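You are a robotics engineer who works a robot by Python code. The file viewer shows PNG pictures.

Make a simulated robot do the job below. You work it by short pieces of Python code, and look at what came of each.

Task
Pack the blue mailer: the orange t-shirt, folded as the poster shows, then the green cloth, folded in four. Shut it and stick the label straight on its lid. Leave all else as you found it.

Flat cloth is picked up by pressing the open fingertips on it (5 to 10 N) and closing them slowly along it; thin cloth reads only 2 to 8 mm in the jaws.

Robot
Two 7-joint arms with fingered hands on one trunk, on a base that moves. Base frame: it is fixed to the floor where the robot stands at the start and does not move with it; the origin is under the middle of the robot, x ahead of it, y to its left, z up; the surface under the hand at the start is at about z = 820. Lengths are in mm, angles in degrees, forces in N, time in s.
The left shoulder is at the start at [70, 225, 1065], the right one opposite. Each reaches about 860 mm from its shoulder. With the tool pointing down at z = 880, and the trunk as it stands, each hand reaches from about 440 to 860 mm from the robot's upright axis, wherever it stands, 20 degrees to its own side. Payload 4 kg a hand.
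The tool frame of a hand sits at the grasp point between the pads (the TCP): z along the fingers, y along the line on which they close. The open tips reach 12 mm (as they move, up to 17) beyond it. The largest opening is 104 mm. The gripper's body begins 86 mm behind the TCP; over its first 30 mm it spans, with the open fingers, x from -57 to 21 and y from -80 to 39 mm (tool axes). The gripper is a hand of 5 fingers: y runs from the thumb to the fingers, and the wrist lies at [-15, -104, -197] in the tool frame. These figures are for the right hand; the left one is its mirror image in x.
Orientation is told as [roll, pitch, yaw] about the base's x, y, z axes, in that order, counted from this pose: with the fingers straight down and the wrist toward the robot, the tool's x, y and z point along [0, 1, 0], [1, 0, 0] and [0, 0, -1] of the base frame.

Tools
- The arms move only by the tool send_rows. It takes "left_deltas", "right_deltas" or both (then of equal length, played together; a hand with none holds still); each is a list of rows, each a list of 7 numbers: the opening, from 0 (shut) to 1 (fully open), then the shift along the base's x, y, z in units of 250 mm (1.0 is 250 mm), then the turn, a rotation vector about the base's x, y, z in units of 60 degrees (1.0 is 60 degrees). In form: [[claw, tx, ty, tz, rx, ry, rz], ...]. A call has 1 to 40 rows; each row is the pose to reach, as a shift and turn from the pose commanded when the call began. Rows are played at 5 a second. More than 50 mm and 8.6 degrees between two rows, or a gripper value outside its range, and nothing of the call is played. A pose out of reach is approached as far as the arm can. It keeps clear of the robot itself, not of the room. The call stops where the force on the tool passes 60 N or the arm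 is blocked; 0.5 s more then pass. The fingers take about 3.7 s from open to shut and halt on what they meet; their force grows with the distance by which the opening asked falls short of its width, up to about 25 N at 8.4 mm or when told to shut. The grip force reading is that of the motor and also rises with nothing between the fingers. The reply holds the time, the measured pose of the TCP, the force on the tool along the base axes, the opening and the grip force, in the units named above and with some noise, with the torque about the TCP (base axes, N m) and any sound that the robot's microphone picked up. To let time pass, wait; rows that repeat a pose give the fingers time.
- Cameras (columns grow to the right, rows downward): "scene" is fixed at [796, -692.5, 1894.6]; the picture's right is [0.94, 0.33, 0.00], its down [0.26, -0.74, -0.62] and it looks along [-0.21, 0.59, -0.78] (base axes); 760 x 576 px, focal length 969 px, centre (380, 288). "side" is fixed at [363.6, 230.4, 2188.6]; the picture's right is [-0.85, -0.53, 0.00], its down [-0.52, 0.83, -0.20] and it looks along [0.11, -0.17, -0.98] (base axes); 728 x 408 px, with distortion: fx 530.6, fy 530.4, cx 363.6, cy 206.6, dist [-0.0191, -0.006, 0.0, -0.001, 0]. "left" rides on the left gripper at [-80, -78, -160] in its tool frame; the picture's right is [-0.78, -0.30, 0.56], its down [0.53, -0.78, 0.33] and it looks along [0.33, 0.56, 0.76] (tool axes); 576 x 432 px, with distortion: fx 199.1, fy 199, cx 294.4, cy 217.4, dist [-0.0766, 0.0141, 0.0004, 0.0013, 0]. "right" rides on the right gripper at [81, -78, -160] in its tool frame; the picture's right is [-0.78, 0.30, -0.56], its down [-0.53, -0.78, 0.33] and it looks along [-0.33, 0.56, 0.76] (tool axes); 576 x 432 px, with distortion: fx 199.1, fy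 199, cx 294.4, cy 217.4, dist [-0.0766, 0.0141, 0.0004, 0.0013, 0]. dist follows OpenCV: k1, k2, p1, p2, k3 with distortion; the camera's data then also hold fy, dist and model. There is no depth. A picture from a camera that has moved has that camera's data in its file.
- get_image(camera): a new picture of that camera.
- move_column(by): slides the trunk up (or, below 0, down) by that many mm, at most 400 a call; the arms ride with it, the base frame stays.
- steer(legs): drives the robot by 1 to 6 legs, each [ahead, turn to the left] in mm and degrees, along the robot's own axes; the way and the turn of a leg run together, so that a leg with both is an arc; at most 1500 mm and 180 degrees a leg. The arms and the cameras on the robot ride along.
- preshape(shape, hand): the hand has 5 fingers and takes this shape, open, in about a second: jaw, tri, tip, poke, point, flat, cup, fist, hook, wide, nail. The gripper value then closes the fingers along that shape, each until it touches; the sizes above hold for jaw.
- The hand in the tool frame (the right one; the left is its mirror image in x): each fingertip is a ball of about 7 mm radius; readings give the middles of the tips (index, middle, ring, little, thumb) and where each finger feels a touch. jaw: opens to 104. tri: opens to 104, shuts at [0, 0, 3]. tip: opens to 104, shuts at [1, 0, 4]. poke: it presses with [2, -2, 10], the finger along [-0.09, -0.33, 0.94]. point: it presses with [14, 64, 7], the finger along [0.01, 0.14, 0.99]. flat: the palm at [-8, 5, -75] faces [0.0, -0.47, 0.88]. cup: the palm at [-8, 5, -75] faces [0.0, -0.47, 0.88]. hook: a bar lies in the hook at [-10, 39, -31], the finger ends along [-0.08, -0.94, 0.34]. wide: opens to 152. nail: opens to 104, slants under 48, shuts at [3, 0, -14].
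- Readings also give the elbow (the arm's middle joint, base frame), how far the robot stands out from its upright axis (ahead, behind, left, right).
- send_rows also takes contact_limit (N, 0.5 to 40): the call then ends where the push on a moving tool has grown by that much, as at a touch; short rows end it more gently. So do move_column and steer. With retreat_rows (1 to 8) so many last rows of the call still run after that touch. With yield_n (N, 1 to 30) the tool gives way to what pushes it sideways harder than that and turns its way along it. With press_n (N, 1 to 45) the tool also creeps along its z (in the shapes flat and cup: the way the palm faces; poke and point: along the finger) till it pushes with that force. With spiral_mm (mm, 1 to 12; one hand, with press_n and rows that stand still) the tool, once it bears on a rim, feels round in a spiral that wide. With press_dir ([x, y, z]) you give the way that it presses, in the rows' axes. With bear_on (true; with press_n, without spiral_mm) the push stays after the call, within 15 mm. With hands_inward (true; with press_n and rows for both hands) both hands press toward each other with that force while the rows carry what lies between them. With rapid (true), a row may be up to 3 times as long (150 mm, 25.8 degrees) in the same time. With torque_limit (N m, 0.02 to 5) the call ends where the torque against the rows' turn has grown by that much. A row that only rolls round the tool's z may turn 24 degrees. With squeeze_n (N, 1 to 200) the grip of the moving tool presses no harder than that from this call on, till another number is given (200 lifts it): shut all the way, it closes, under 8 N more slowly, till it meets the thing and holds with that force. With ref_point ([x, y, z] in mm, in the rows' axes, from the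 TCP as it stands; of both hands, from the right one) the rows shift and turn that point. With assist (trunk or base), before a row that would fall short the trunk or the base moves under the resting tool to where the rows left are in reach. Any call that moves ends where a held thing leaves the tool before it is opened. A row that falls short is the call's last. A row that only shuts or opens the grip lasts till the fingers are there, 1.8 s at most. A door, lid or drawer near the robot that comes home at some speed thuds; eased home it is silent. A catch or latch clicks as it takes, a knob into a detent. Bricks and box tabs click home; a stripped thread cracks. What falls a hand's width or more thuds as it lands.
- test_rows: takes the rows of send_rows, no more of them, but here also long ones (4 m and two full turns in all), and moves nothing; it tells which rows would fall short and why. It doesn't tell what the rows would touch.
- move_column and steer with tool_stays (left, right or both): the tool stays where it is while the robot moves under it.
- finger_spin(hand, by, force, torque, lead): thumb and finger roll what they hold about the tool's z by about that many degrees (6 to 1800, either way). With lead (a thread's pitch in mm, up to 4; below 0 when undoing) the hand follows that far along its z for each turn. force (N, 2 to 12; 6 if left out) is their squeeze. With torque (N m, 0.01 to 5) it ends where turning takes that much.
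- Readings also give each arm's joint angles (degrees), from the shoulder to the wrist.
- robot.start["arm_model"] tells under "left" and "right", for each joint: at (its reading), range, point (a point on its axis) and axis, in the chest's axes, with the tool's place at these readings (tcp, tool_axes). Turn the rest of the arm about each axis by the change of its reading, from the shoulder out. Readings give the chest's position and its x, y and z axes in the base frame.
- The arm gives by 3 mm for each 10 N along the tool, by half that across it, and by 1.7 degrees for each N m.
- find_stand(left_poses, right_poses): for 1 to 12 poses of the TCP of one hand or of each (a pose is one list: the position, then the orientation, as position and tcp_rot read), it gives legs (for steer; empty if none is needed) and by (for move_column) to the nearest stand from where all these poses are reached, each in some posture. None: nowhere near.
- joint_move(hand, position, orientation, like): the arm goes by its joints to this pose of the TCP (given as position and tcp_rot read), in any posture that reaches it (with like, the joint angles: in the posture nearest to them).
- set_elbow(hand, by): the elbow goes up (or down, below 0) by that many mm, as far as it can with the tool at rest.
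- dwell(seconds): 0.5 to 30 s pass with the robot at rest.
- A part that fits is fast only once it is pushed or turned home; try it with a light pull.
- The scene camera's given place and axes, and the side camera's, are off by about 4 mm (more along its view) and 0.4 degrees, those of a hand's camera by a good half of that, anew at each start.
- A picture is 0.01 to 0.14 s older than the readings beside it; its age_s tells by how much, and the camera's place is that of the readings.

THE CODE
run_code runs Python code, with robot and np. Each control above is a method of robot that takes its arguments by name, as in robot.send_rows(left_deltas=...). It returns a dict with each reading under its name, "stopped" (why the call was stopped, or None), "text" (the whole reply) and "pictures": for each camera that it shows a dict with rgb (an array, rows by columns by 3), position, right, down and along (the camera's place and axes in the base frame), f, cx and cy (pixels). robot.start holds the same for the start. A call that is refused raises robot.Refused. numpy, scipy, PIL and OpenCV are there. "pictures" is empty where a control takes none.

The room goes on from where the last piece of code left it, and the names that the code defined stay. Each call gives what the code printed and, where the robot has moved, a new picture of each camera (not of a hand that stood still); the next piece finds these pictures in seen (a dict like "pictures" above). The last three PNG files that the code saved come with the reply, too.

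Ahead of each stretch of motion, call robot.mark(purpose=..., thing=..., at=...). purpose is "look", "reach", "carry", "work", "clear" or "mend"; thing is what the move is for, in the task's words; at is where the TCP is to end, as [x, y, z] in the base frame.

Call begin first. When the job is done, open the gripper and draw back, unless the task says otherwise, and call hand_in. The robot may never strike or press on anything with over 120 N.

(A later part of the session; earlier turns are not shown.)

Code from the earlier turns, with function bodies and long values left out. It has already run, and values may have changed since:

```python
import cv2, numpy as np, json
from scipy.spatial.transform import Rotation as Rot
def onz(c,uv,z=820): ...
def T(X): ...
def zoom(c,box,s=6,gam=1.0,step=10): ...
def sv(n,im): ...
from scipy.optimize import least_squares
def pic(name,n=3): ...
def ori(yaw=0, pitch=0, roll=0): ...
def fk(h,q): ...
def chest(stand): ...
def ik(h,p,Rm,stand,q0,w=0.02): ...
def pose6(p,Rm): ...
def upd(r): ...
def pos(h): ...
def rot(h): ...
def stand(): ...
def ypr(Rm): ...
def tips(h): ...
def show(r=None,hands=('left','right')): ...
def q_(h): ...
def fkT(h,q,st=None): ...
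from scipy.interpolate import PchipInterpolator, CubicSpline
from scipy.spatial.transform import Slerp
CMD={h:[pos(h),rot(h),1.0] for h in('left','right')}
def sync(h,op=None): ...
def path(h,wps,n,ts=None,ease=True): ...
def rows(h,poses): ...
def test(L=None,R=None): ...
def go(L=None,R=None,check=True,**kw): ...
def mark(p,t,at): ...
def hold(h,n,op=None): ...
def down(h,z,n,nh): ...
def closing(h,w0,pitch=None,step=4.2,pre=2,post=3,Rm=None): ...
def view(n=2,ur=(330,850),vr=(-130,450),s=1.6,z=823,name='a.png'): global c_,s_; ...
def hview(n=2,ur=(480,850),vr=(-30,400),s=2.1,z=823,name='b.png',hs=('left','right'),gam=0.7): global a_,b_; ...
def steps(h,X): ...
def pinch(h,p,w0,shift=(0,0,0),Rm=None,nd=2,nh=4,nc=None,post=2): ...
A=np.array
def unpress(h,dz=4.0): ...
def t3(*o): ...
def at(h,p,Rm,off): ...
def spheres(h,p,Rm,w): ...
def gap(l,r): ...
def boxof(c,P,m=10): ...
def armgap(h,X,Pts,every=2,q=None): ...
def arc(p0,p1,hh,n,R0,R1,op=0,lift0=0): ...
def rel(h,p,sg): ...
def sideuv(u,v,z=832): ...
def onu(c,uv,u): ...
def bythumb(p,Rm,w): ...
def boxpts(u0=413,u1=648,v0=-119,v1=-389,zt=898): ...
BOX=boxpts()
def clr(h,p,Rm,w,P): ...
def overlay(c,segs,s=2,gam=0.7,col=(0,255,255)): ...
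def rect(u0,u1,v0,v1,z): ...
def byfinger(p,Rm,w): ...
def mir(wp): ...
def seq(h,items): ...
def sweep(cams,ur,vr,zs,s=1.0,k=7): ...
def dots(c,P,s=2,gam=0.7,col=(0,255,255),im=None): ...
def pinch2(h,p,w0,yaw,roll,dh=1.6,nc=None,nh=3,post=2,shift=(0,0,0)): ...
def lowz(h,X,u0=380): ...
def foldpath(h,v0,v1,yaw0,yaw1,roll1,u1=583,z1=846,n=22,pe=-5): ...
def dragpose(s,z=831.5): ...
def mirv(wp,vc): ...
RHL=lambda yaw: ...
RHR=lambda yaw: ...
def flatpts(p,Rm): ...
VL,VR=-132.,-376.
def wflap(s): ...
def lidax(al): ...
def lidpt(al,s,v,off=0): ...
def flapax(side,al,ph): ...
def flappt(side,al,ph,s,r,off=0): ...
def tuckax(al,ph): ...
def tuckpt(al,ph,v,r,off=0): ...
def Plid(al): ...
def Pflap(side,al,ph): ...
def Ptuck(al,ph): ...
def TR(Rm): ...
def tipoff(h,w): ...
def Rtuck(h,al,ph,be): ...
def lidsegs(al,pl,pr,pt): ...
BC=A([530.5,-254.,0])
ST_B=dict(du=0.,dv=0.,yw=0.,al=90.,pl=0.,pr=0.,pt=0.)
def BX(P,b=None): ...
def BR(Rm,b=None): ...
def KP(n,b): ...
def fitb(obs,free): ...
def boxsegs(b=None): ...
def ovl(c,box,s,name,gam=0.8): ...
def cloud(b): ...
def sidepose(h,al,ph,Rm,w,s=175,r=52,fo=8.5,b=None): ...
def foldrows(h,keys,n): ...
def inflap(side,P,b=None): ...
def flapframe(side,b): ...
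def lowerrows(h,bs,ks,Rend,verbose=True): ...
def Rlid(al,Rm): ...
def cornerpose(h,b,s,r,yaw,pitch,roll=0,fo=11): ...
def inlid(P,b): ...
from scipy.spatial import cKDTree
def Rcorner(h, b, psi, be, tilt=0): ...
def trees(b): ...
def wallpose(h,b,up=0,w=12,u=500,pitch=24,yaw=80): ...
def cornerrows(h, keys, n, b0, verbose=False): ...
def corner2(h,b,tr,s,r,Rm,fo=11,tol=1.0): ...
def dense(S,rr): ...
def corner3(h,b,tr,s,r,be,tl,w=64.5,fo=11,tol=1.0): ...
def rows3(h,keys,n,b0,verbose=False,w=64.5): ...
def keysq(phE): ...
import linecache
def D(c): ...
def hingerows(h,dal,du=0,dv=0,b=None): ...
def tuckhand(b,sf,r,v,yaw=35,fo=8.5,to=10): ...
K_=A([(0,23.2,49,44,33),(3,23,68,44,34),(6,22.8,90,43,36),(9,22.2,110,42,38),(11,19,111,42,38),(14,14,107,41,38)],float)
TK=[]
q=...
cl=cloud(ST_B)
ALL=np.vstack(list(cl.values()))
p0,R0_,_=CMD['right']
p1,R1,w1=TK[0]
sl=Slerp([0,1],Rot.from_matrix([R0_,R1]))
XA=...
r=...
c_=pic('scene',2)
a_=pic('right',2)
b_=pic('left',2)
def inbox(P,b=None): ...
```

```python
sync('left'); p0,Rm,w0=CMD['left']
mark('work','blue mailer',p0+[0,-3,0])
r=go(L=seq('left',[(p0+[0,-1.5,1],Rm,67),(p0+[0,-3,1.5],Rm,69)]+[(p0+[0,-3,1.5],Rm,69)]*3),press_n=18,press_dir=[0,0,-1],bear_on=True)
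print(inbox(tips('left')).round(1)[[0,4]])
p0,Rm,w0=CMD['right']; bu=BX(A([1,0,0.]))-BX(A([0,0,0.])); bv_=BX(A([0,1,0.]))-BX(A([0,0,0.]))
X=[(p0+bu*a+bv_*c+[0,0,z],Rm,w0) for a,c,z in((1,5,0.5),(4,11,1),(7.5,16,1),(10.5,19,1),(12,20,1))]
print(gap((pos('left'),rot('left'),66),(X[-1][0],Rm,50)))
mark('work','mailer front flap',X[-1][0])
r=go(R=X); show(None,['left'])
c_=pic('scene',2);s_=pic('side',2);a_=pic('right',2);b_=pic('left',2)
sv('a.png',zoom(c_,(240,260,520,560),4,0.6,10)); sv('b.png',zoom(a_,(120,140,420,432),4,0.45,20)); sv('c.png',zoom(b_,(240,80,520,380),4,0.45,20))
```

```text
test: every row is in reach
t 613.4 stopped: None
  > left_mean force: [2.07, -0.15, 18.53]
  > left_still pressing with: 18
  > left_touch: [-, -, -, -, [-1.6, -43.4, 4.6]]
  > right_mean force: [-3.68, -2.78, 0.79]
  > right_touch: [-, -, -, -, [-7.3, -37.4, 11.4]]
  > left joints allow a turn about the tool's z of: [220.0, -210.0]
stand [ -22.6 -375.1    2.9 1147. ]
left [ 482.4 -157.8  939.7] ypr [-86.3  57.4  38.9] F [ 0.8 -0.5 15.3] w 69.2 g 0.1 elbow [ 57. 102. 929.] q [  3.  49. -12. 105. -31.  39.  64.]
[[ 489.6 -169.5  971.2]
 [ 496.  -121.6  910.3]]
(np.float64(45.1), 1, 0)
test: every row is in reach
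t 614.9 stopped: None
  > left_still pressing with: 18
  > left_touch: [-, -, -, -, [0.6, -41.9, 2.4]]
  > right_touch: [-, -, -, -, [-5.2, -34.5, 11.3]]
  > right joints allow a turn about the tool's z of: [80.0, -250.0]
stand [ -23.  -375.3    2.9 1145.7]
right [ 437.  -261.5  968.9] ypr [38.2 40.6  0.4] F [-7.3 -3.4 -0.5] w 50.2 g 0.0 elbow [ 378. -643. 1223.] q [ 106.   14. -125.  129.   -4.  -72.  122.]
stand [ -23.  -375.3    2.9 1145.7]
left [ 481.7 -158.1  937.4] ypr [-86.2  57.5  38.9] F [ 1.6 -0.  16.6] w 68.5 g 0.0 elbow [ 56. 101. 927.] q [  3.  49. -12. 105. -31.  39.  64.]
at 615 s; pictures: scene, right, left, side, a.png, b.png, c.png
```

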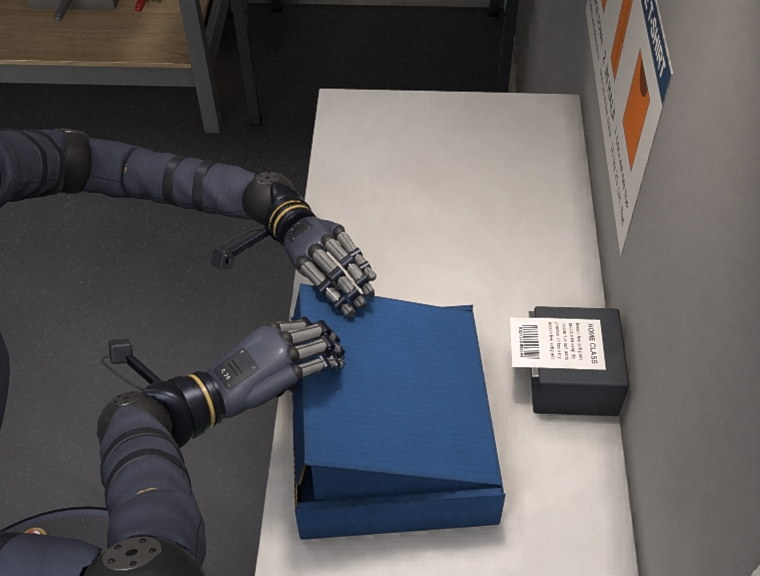

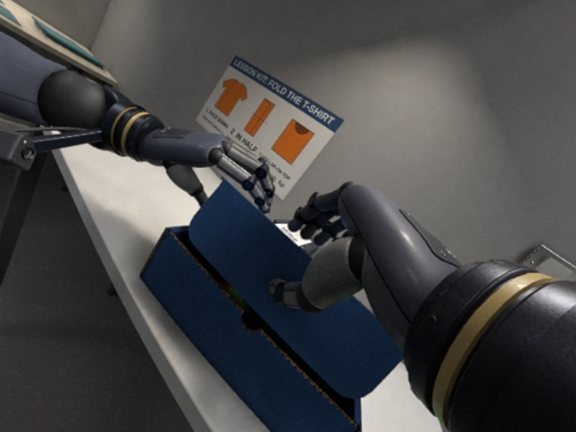

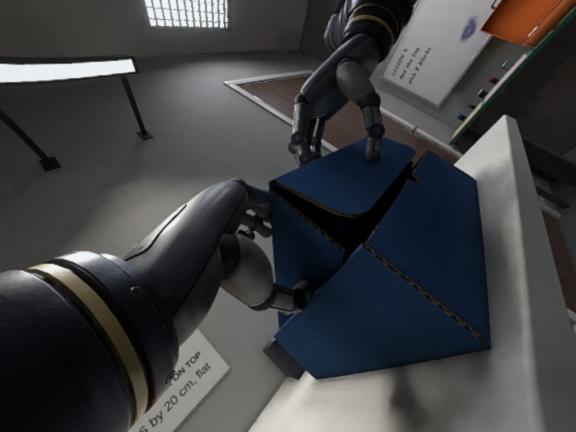

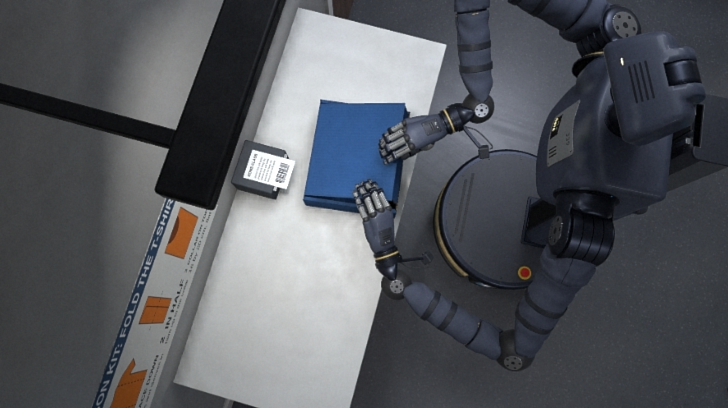

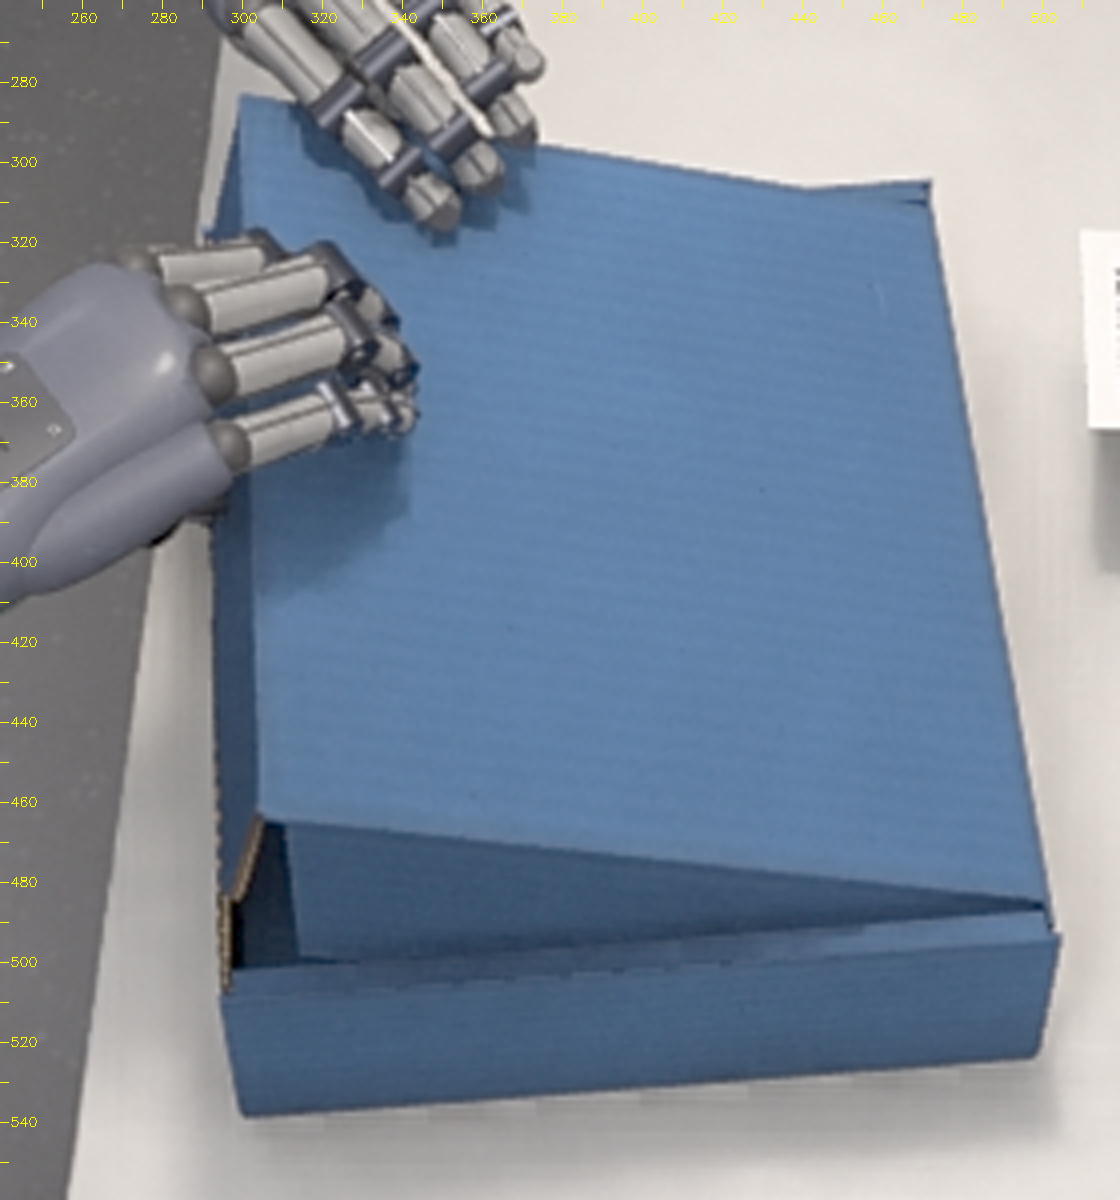

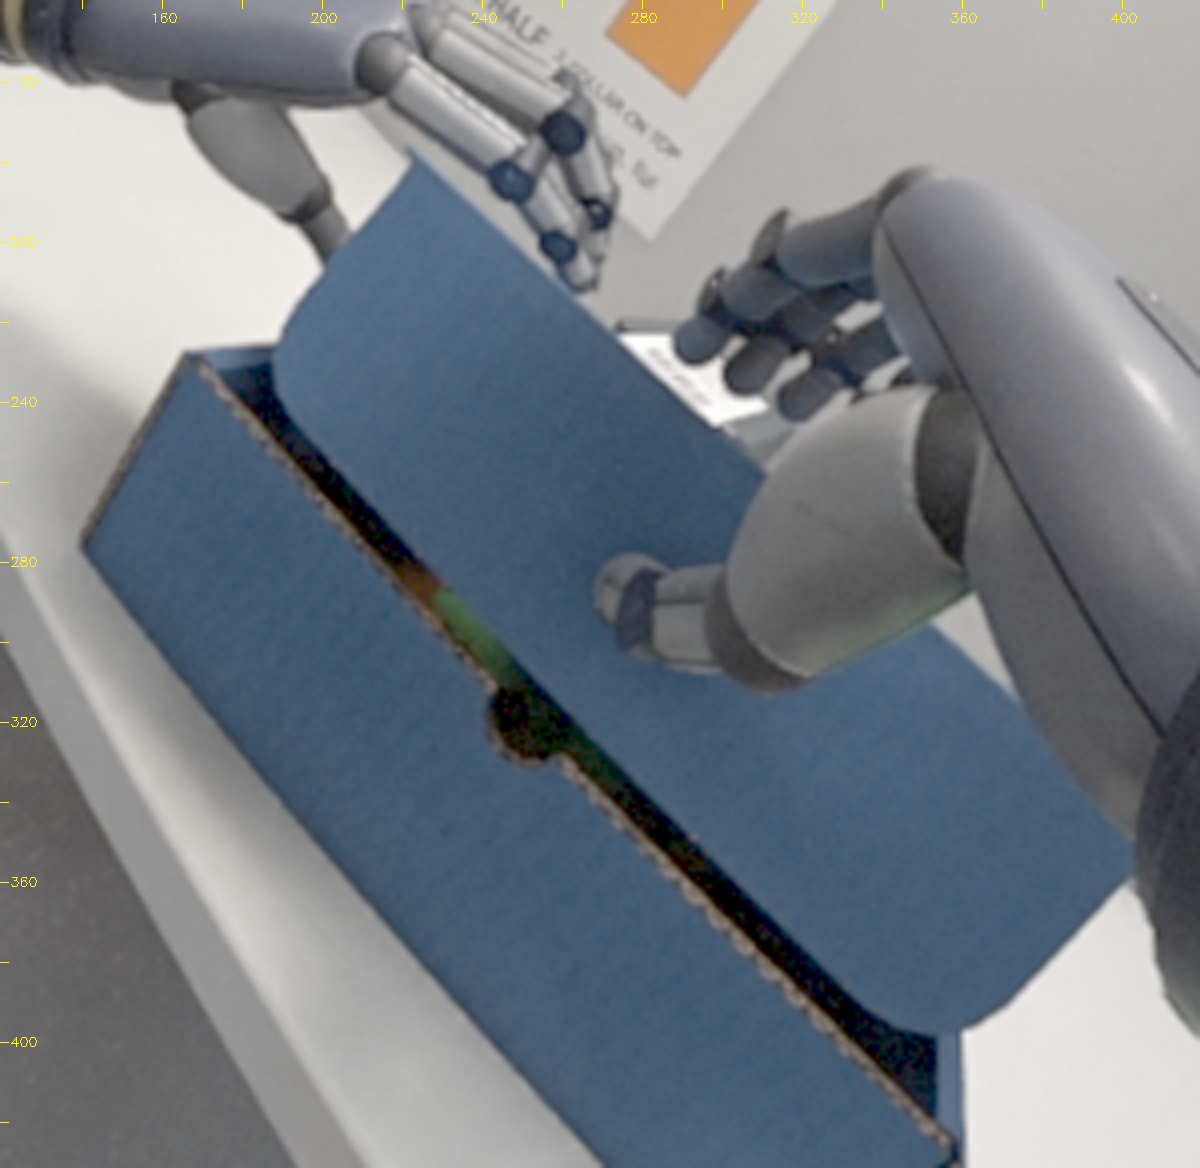

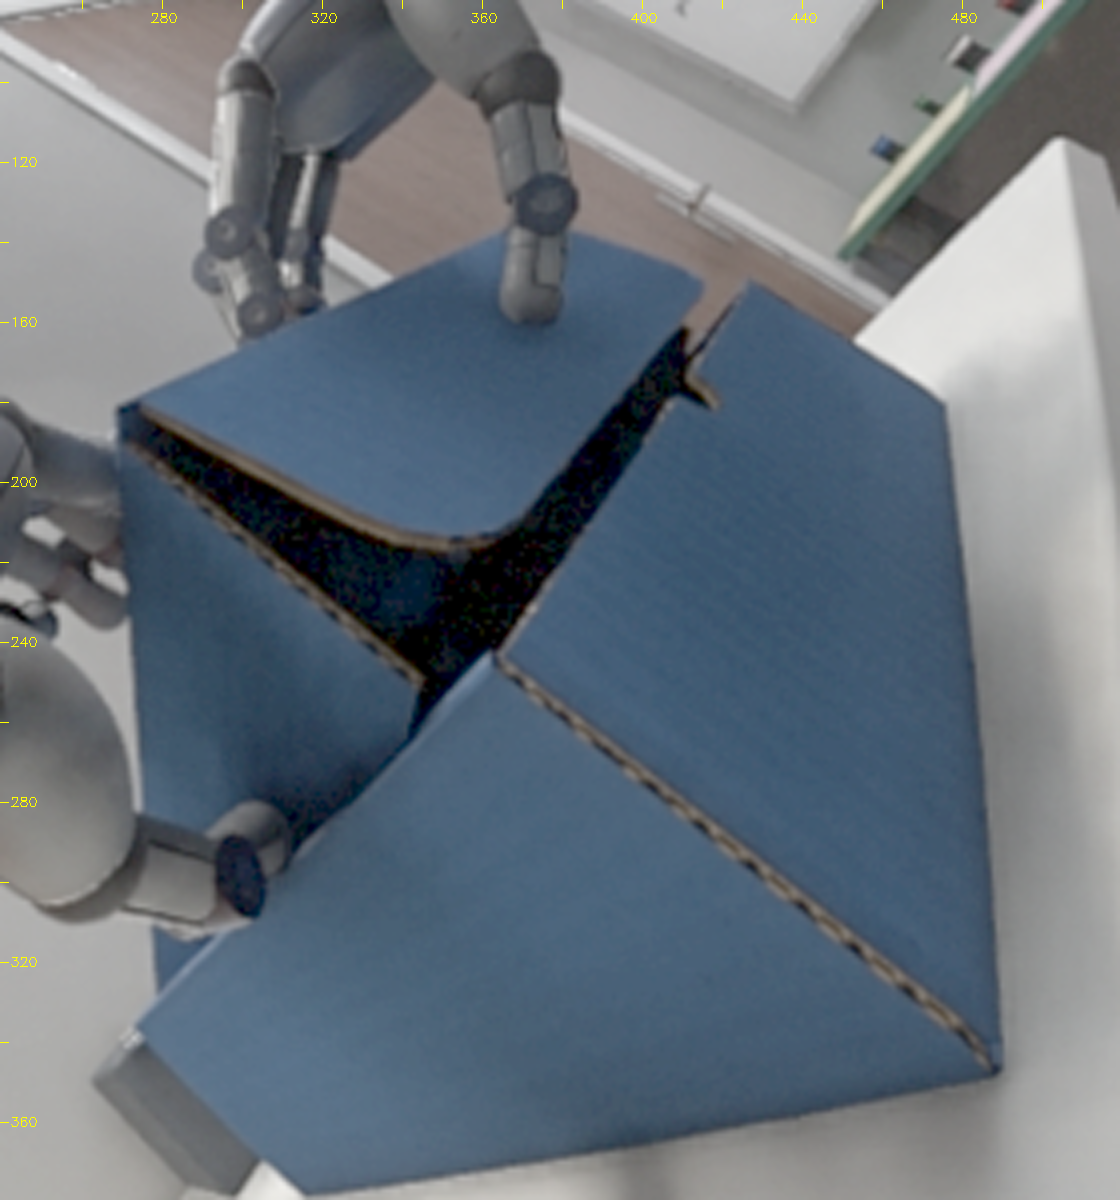

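```python
ST_B.update(yw=7.5,pt=95)
fitb([(c_,'RL',(472,305)),(c_,'RR',(504,493)),(c_,'RRb',(499,523)),(c_,'FRb',(300,538.5)),(c_,'FR',(294.5,508)),(c_,'LL',(299.5,283)),(c_,'LR',(304.5,463)),
      (a_,'FL',(165,228)),(a_,'FLb',(140,276)),(a_,'LL',(222,177)),(b_,'FLb',(489,347)),(b_,'FR',(426,150)),(b_,'FRb',(476,180)),(b_,'LL',(269,182))],['du','dv','yw','al'])
def ray(c,uv): 
    o=T(c['position']); return o,T(onz(c,uv,700))[0]-o
def line2(c1,a1,a2,c2,b1,b2,vs=(-170,-340)):
    o1,d1=ray(c1,a1);_,d2=ray(c1,a2);o2,e1=ray(c2,b1);_,e2=ray(c2,b2)
    n1=np.cross(d1,d2);n2=np.cross(e1,e2); out=[]
    for v in vs: out.append(inbox(np.linalg.solve(A([n1,n2,[0,1,0]]),[n1@o1,n2@o2,v])).round(1))
    return out
print('tip',line2(a_,(195,246),(336,390),b_,(371,208),(410,157)))
print('wall',line2(a_,(171,232),(356,423),b_,(366,240),(425,150)))
print('crease',line2(a_,(224,180),(403,357),b_,(274,180),(362,139)))
print('right tips box',inbox(tips('right')).round(1)[[0,4]],'left',inbox(tips('left')).round(1)[[0,4]])
print(inlid(tips('right')[0],ST_B).round(1),inlid(tips('left')[0],ST_B).round(1))
```

```text
{'du': 4.2, 'dv': -11.5, 'yw': 7.2, 'al': 20.7, 'pl': 91, 'pr': 91, 'pt': 95}
[('RL', (-0.6, -0.4)), ('RR', (0.3, 1.4)), ('RRb', (-0.6, 1.6)), ('FRb', (-0.0, 1.5)), ('FR', (0.2, 2.4)), ('LL', (1.3, 0.3)), ('LR', (2.5, -0.4)), ('FL', (0.5, 1.4)), ('FLb', (-1.8, 1.5)), ('LL', (1.9, 0.6)), ('FLb', (3.0, 3.9)), ('FR', (2.3, 0.9)), ('FRb', (-0.1, 0.7)), ('LL', (1.0, 3.0))]
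Traceback (most recent call last):
  File "code237", line 5, in ray
    o=T(c['position']); return o,T(onz(c,uv,700))[0]-o
                                   ~~~^^^^^^^^^^
  File "code2", line 25, in onz
    d=ray(c,uv); t=(z-c['position'][2])/d[:,2]
  File "code237", line 5, in ray
    o=T(c['position']); return o,T(onz(c,uv,700))[0]-o
                                   ~~~^^^^^^^^^^
  File "code2", line 25, in onz
    d=ray(c,uv); t=(z-c['position'][2])/d[:,2]
RecursionError: maximum recursion depth exceeded
at 615 s; pictures: none, as the robot has not moved
```

```python
src=''.join(linecache.getlines('code2')); i=src.index('def ray'); j=src.index('def onz'); exec(src[i:j]); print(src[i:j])
def ray2(c,uv): 
    return T(c['position']),T(ray(c,uv))[0]
def line2(c1,a1,a2,c2,b1,b2,vs=(-170,-340)):
    o1,d1=ray2(c1,a1);_,d2=ray2(c1,a2);o2,e1=ray2(c2,b1);_,e2=ray2(c2,b2)
    n1=np.cross(d1,d2);n2=np.cross(e1,e2); out=[]
    for v in vs: out.append(inbox(np.linalg.solve(A([n1,n2,[0,1,0]]),[n1@o1,n2@o2,v])).round(1))
    return out
print('tip',line2(a_,(195,246),(336,390),b_,(371,208),(410,157)))
print('wall',line2(a_,(171,232),(356,423),b_,(366,240),(425,150)))
print('crease',line2(a_,(224,180),(403,357),b_,(274,180),(362,139)))
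print('tip a+c',line2(a_,(195,246),(336,390),c_,(291.5,400),(294,480)))
print('right tips box',inbox(tips('right')).round(1)[[0,4]],'left',inbox(tips('left')).round(1)[[0,4]])
print(inlid(tips('right')[0],ST_B).round(1),inlid(tips('left')[0],ST_B).round(1))
print(t3((a_,(165,228)),(b_,(363,243))))
```

```text
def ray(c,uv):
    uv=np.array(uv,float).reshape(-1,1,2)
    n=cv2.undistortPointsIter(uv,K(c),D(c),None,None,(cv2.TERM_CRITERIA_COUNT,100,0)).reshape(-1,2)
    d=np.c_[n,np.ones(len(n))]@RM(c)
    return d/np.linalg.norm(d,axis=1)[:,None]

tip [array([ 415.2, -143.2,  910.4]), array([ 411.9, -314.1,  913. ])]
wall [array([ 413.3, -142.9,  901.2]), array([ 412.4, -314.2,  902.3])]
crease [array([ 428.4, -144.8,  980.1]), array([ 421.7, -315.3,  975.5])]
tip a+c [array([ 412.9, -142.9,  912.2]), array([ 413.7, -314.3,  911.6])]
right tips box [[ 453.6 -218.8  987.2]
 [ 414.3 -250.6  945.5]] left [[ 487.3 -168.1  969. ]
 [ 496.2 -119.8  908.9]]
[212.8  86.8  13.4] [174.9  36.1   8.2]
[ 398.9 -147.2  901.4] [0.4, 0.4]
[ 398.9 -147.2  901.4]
at 615 s; pictures: none, as the robot has not moved
```

```python
p0,Rm,w0=CMD['right']; bu=BX(A([1,0,0.]))-BX(A([0,0,0.])); bv_=BX(A([0,1,0.]))-BX(A([0,0,0.]))
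X=[(p0+bu*a+bv_*c+[0,0,z],Rm,w0) for a,c,z in((2,3,-1.5),(4,6,-4),(5.5,8,-7.5),(6,8,-12),(5,8,-17),(3.5,8,-22),(2,8,-26))]
print(gap((pos('left'),rot('left'),68),(X[-1][0],Rm,50)))
mark('work','mailer front flap',X[-1][0])
r=go(R=X,contact_limit=11); show(None,['left'])
print('right tips box',inbox(tips('right')).round(1)[[0,4]])
c_=pic('scene',2);s_=pic('side',2);a_=pic('right',2);b_=pic('left',2)
sv('a.png',zoom(c_,(240,260,520,560),4,0.6,10)); sv('b.png',zoom(a_,(120,140,420,432),4,0.45,20)); sv('c.png',zoom(b_,(240,80,520,380),4,0.45,20))
```

```text
(np.float64(37.3), 0, 0)
test: every row is in reach
t 616.8 stopped: None
  > left_still pressing with: 18
  > left_touch: [-, -, -, -, [1.8, -42.0, 2.4]]
  > right_touch: [[6.8, 28.4, 6.7], -, -, -, [-3.9, -31.5, 8.9]]
  > right joints allow a turn about the tool's z of: [90.0, -240.0]
stand [ -23.1 -374.9    2.9 1146.9]
right [ 437.5 -252.7  942.9] ypr [38.1 40.8  0.5] F [-3.6  0.9 -0.9] w 50.6 g 0.0 elbow [ 386. -640. 1184.] q [  98.   14. -124.  126.   -8.  -73.  119.]
stand [ -23.1 -374.9    2.9 1146.9]
left [ 481.4 -157.9  936.7] ypr [-86.3  57.5  39. ] F [ 1.8 -0.6 17.8] w 68.6 g 0.0 elbow [ 56. 100. 927.] q [  3.  49. -12. 105. -31.  40.  64.]
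right tips box [[ 456.1 -210.2  960.8]
 [ 416.2 -239.6  919.3]]
at 617 s; pictures: scene, right, side, a.png, b.png, c.png
```

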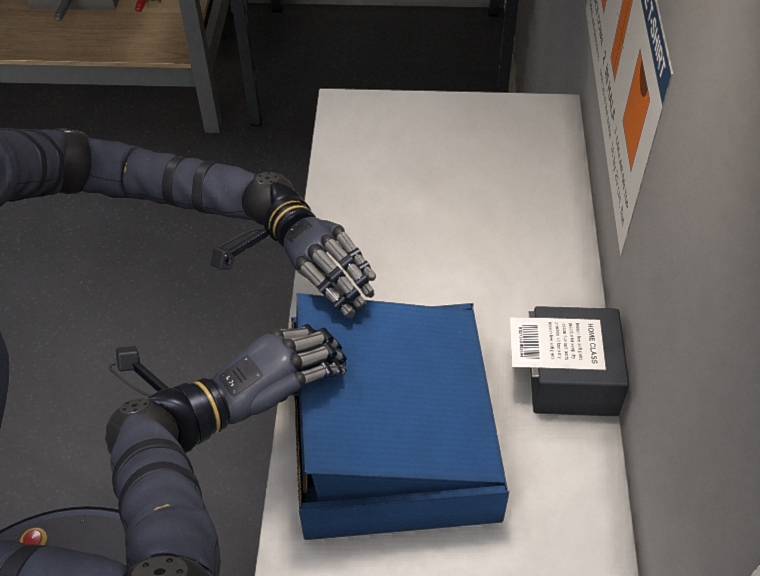

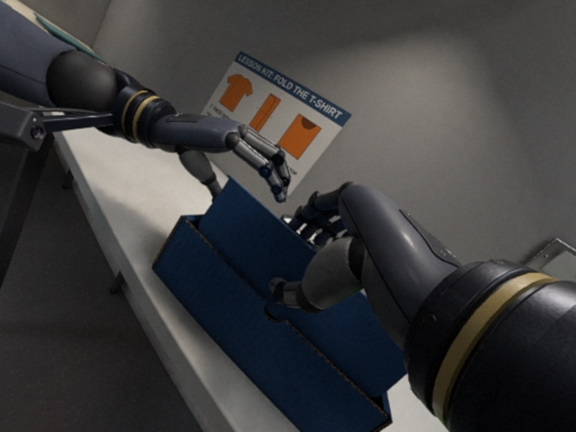

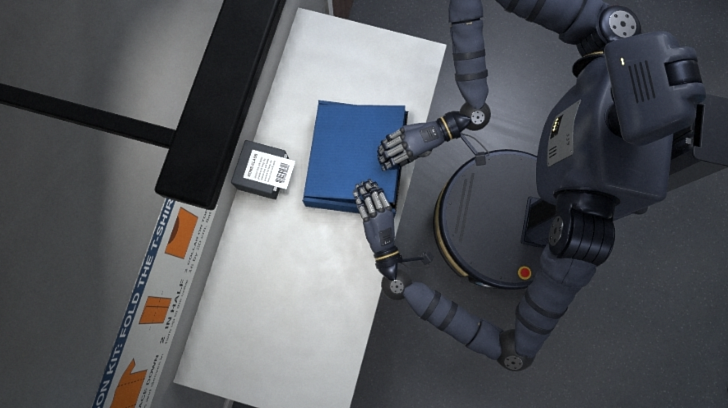

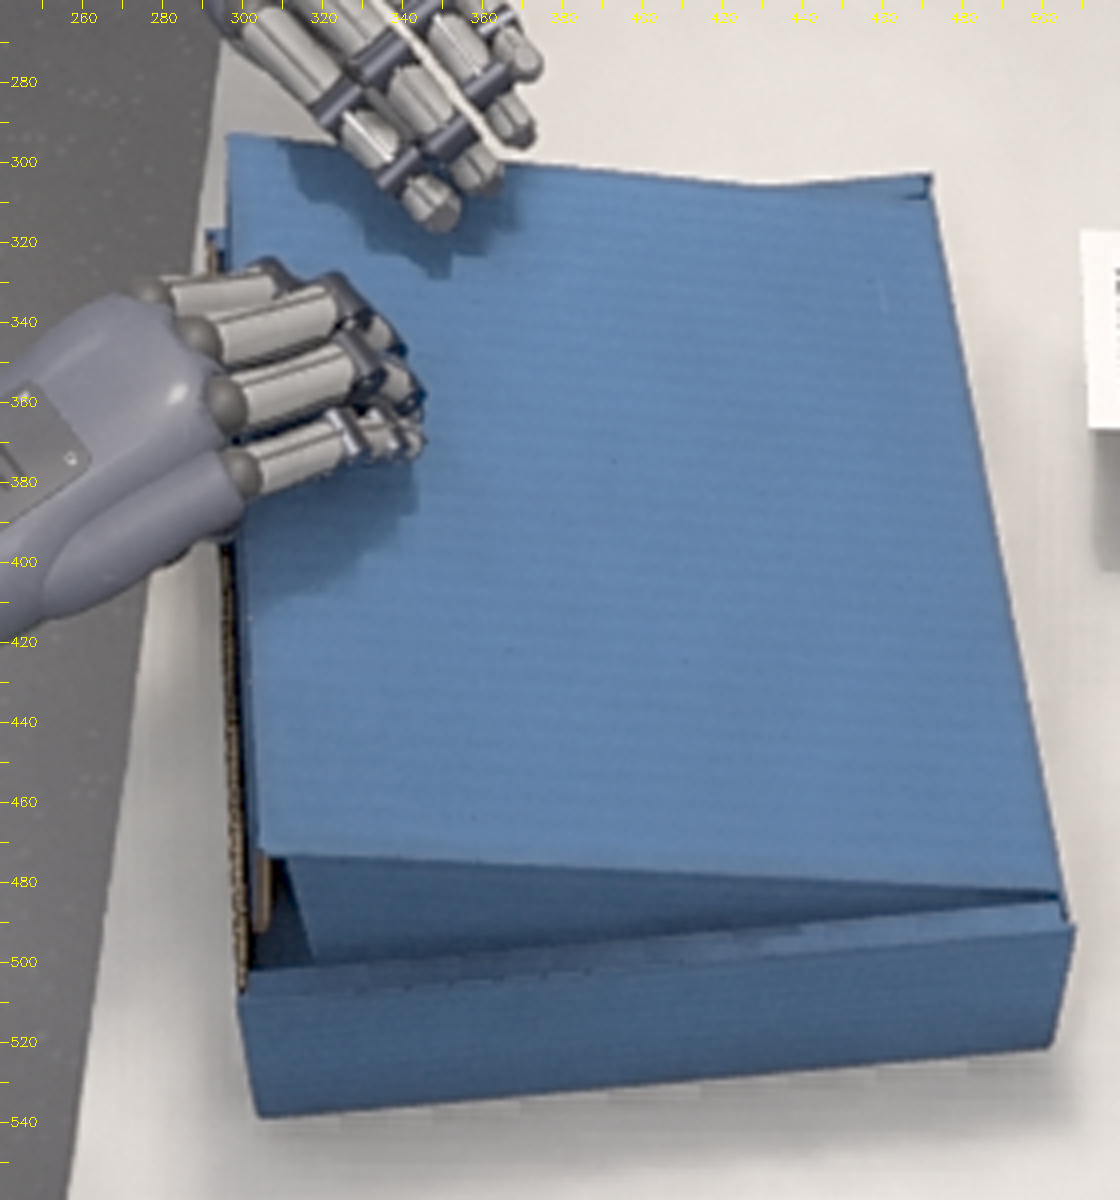

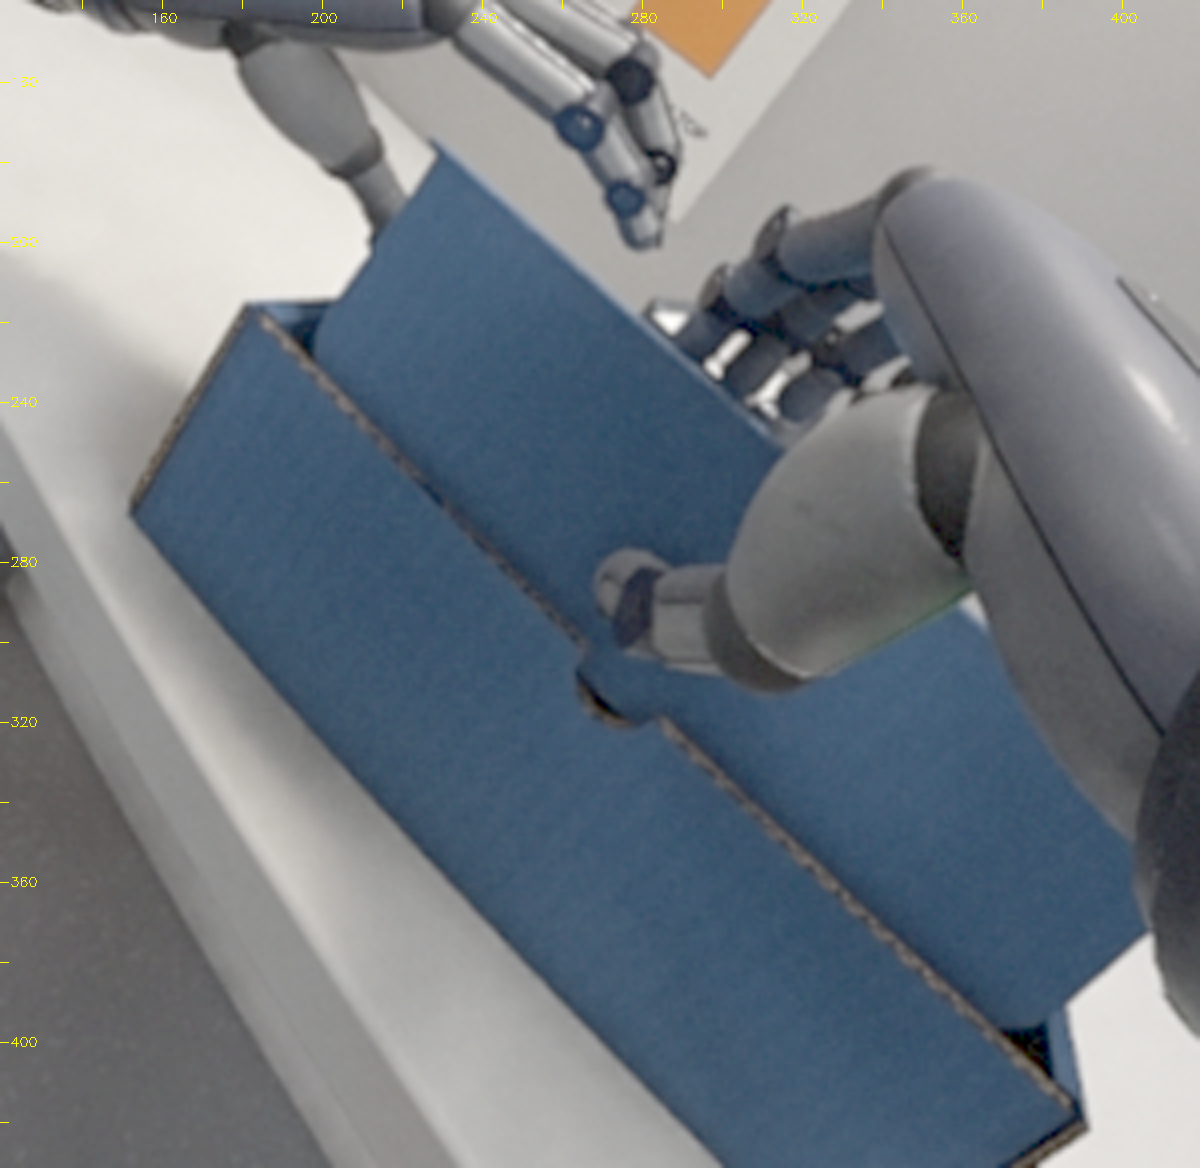

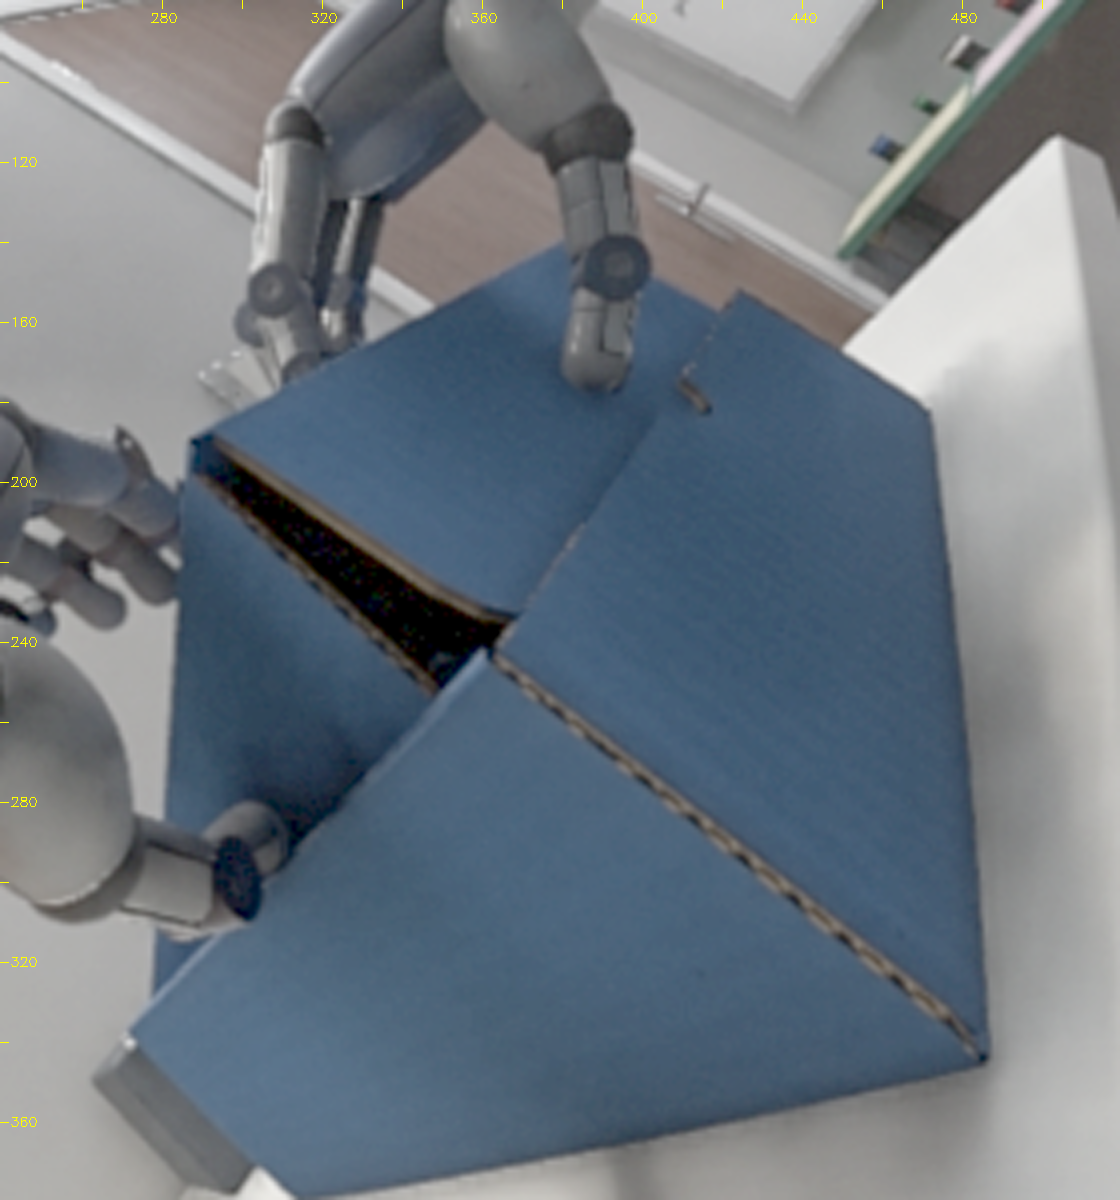

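```python
ST_B.update(yw=8.3,al=15.5,pt=98)
fitb([(c_,'RL',(472.5,303)),(c_,'RR',(508,491)),(c_,'RRb',(502.5,521)),(c_,'FRb',(304,538.5)),(c_,'FR',(299,508)),(c_,'FL',(290.5,316.5)),(c_,'LL',(296,292.5)),(c_,'LR',(305,472))],['du','dv','yw','al'])
sync('right',CMD['right'][2]); ix0=tips('right')[0]; L0=inlid(ix0,ST_B); print(L0.round(1))
def byindex(h,P,Rm,w): return at(h,P,Rm,((6 if h=='right' else -6),w/2+7,3.8))
X=[]
for al,pit,w,s_i,dvv in((15.3,37,57,L0[0],0),(14.7,33,64,L0[0]+1,-1),(13.2,29,71,L0[0]+3,-3),(10.8,26,77,L0[0]+5,-6),(8,24,80,L0[0]+7,-9),(5.2,23,80,L0[0]+8,-11),(3,23,80,L0[0]+8,-12)):
    al=al+ST_B['al']-15.5*(al/15.3 if al<15 else 1)-(ST_B['al']-ST_B['al']*al/15.3 if al<15 else 0)
    Rm=ori(38,pit,0); P=BX(lidpt(al,s_i,VL-L0[1]+dvv,np.interp(al,[3,15],[9,L0[2]]))); p=byindex('right',P,Rm,w); X.append((p,Rm,w/104))
    print(round(al,1),P.round(),clr('right',p,Rm,w-6,BX(BOX)),gap((pos('left'),rot('left'),68),(p,Rm,w)))
print(steps('right',X)); test(R=X)
```

```text
{'du': 6.6, 'dv': -8.5, 'yw': 7.8, 'al': 15.0, 'pl': 91, 'pr': 91, 'pt': 98}
[('RL', (-0.6, -1.0)), ('RR', (-0.4, -0.3)), ('RRb', (-1.0, 0.0)), ('FRb', (-0.3, 0.1)), ('FR', (-0.3, 1.0)), ('FL', (0.3, -0.3)), ('LL', (1.5, 1.3)), ('LR', (0.8, -0.7))]
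[203.5  80.    8.9]
14.8 [ 455. -231.  960.] (14, 24) (np.float64(36.9), 1, 1)
14.2 [ 454. -233.  958.] (16, 24) (np.float64(37.3), 1, 1)
12.8 [ 451. -235.  954.] (21, 24) (np.float64(39.7), 1, 1)
10.4 [ 447. -239.  946.] (28, 24) (np.float64(43.9), 0, 1)
7.7 [ 444. -242.  937.] (34, 24) (np.float64(48.5), 0, 1)
5.0 [ 441. -244.  927.] (26, 0) (np.float64(53.1), 0, 1)
2.9 [ 441. -245.  919.] (19, 0) (np.float64(56.8), 0, 1)
(np.float64(11.0), np.float64(4.0))
test: every row is in reach
at 617 s; pictures: scene, side
```

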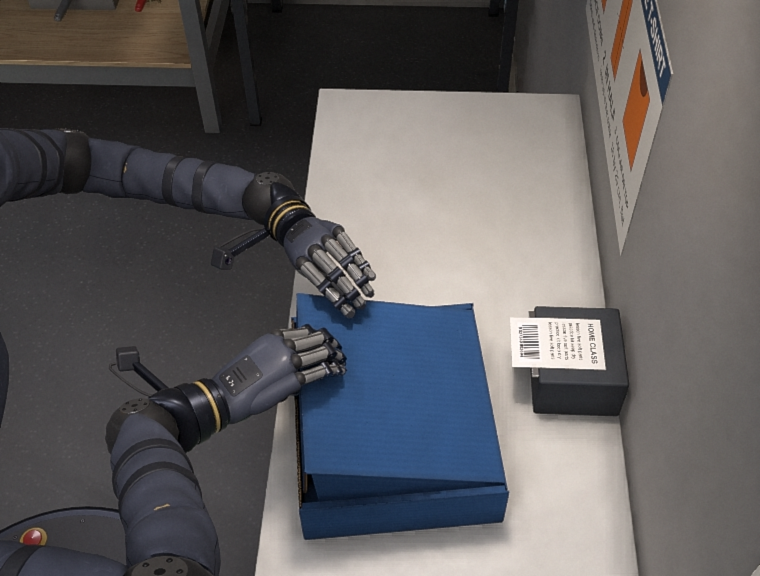

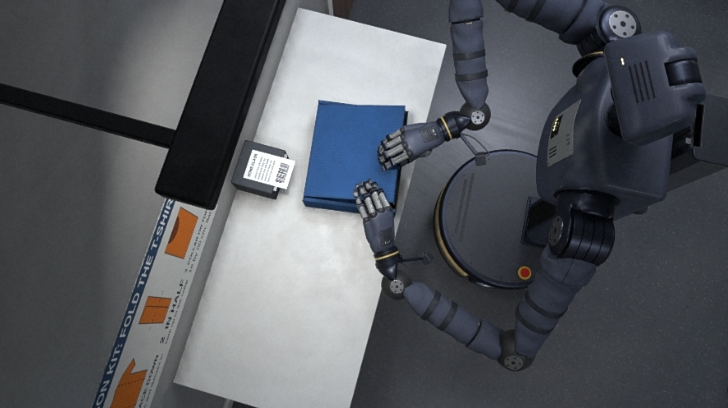

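```python
mark('work','mailer lid',X[-1][0]+[0,0,-10])
r=go(R=X,check=False)
print(tips('right')[:2])
if not r['stopped']:
    r=go(R=hold('right',9),press_n=10,press_dir=[0,0,-1],check=False)
    print(tips('right')[:2],inbox(tips('right')[0]))
c_=pic('scene',2);s_=pic('side',2);a_=pic('right',2);b_=pic('left',2)
sv('a.png',zoom(c_,(240,260,520,560),4,0.6,10)); sv('b.png',zoom(a_,(120,140,420,432),4,0.45,20)); sv('c.png',zoom(b_,(240,80,520,380),4,0.45,20))
```

```text
t 618.7 stopped: None
  > left_still pressing with: 18
  > left_touch: [-, -, -, -, [2.4, -40.9, 2.4]]
  > right_touch: [[6.2, 46.1, 9.0], [-7.6, 48.7, 12.5], -, -, -]
  > right joints allow a turn about the tool's z of: [90.0, -210.0]
stand [ -22.7 -374.8    2.9 1146. ]
right [ 410.5 -277.5  904.1] ypr [38.3 23.4 -0.1] F [-1.   0.9  1. ] w 79.8 g 0.2 elbow [ 382. -640. 1209.] q [ 103.   14. -124.  128.   12.  -65.  114.]
[[ 442.4 -244.2  920.3]
 [ 455.  -257.3  920.3]]
t 620.7 stopped: None
  > left_mean force: [1.85, 0.09, 17.42]
  > left_still pressing with: 18
  > left_touch: [-, -, -, -, [2.9, -41.2, 2.8]]
  > right_mean force: [-1.71, -1.08, 3.09]
  > right_touch: [-, [-11.5, 48.6, 10.6], -, -, -]
  > right joints allow a turn about the tool's z of: [90.0, -220.0]
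stand [ -23.8 -375.5    2.9 1146. ]
right [ 410.3 -277.4  887.3] ypr [38.3 24.3 -0.4] F [-5.  -3.   9.7] w 77.5 g 0.0 elbow [ 385. -638. 1190.] q [ 100.   13. -125.  127.    8.  -67.  114.]
[[ 442.1 -244.9  904. ]
 [ 452.4 -258.6  904.3]] [ 438.8 -223.6  904. ]
at 621 s; pictures: scene, right, side, a.png, b.png, c.png
```

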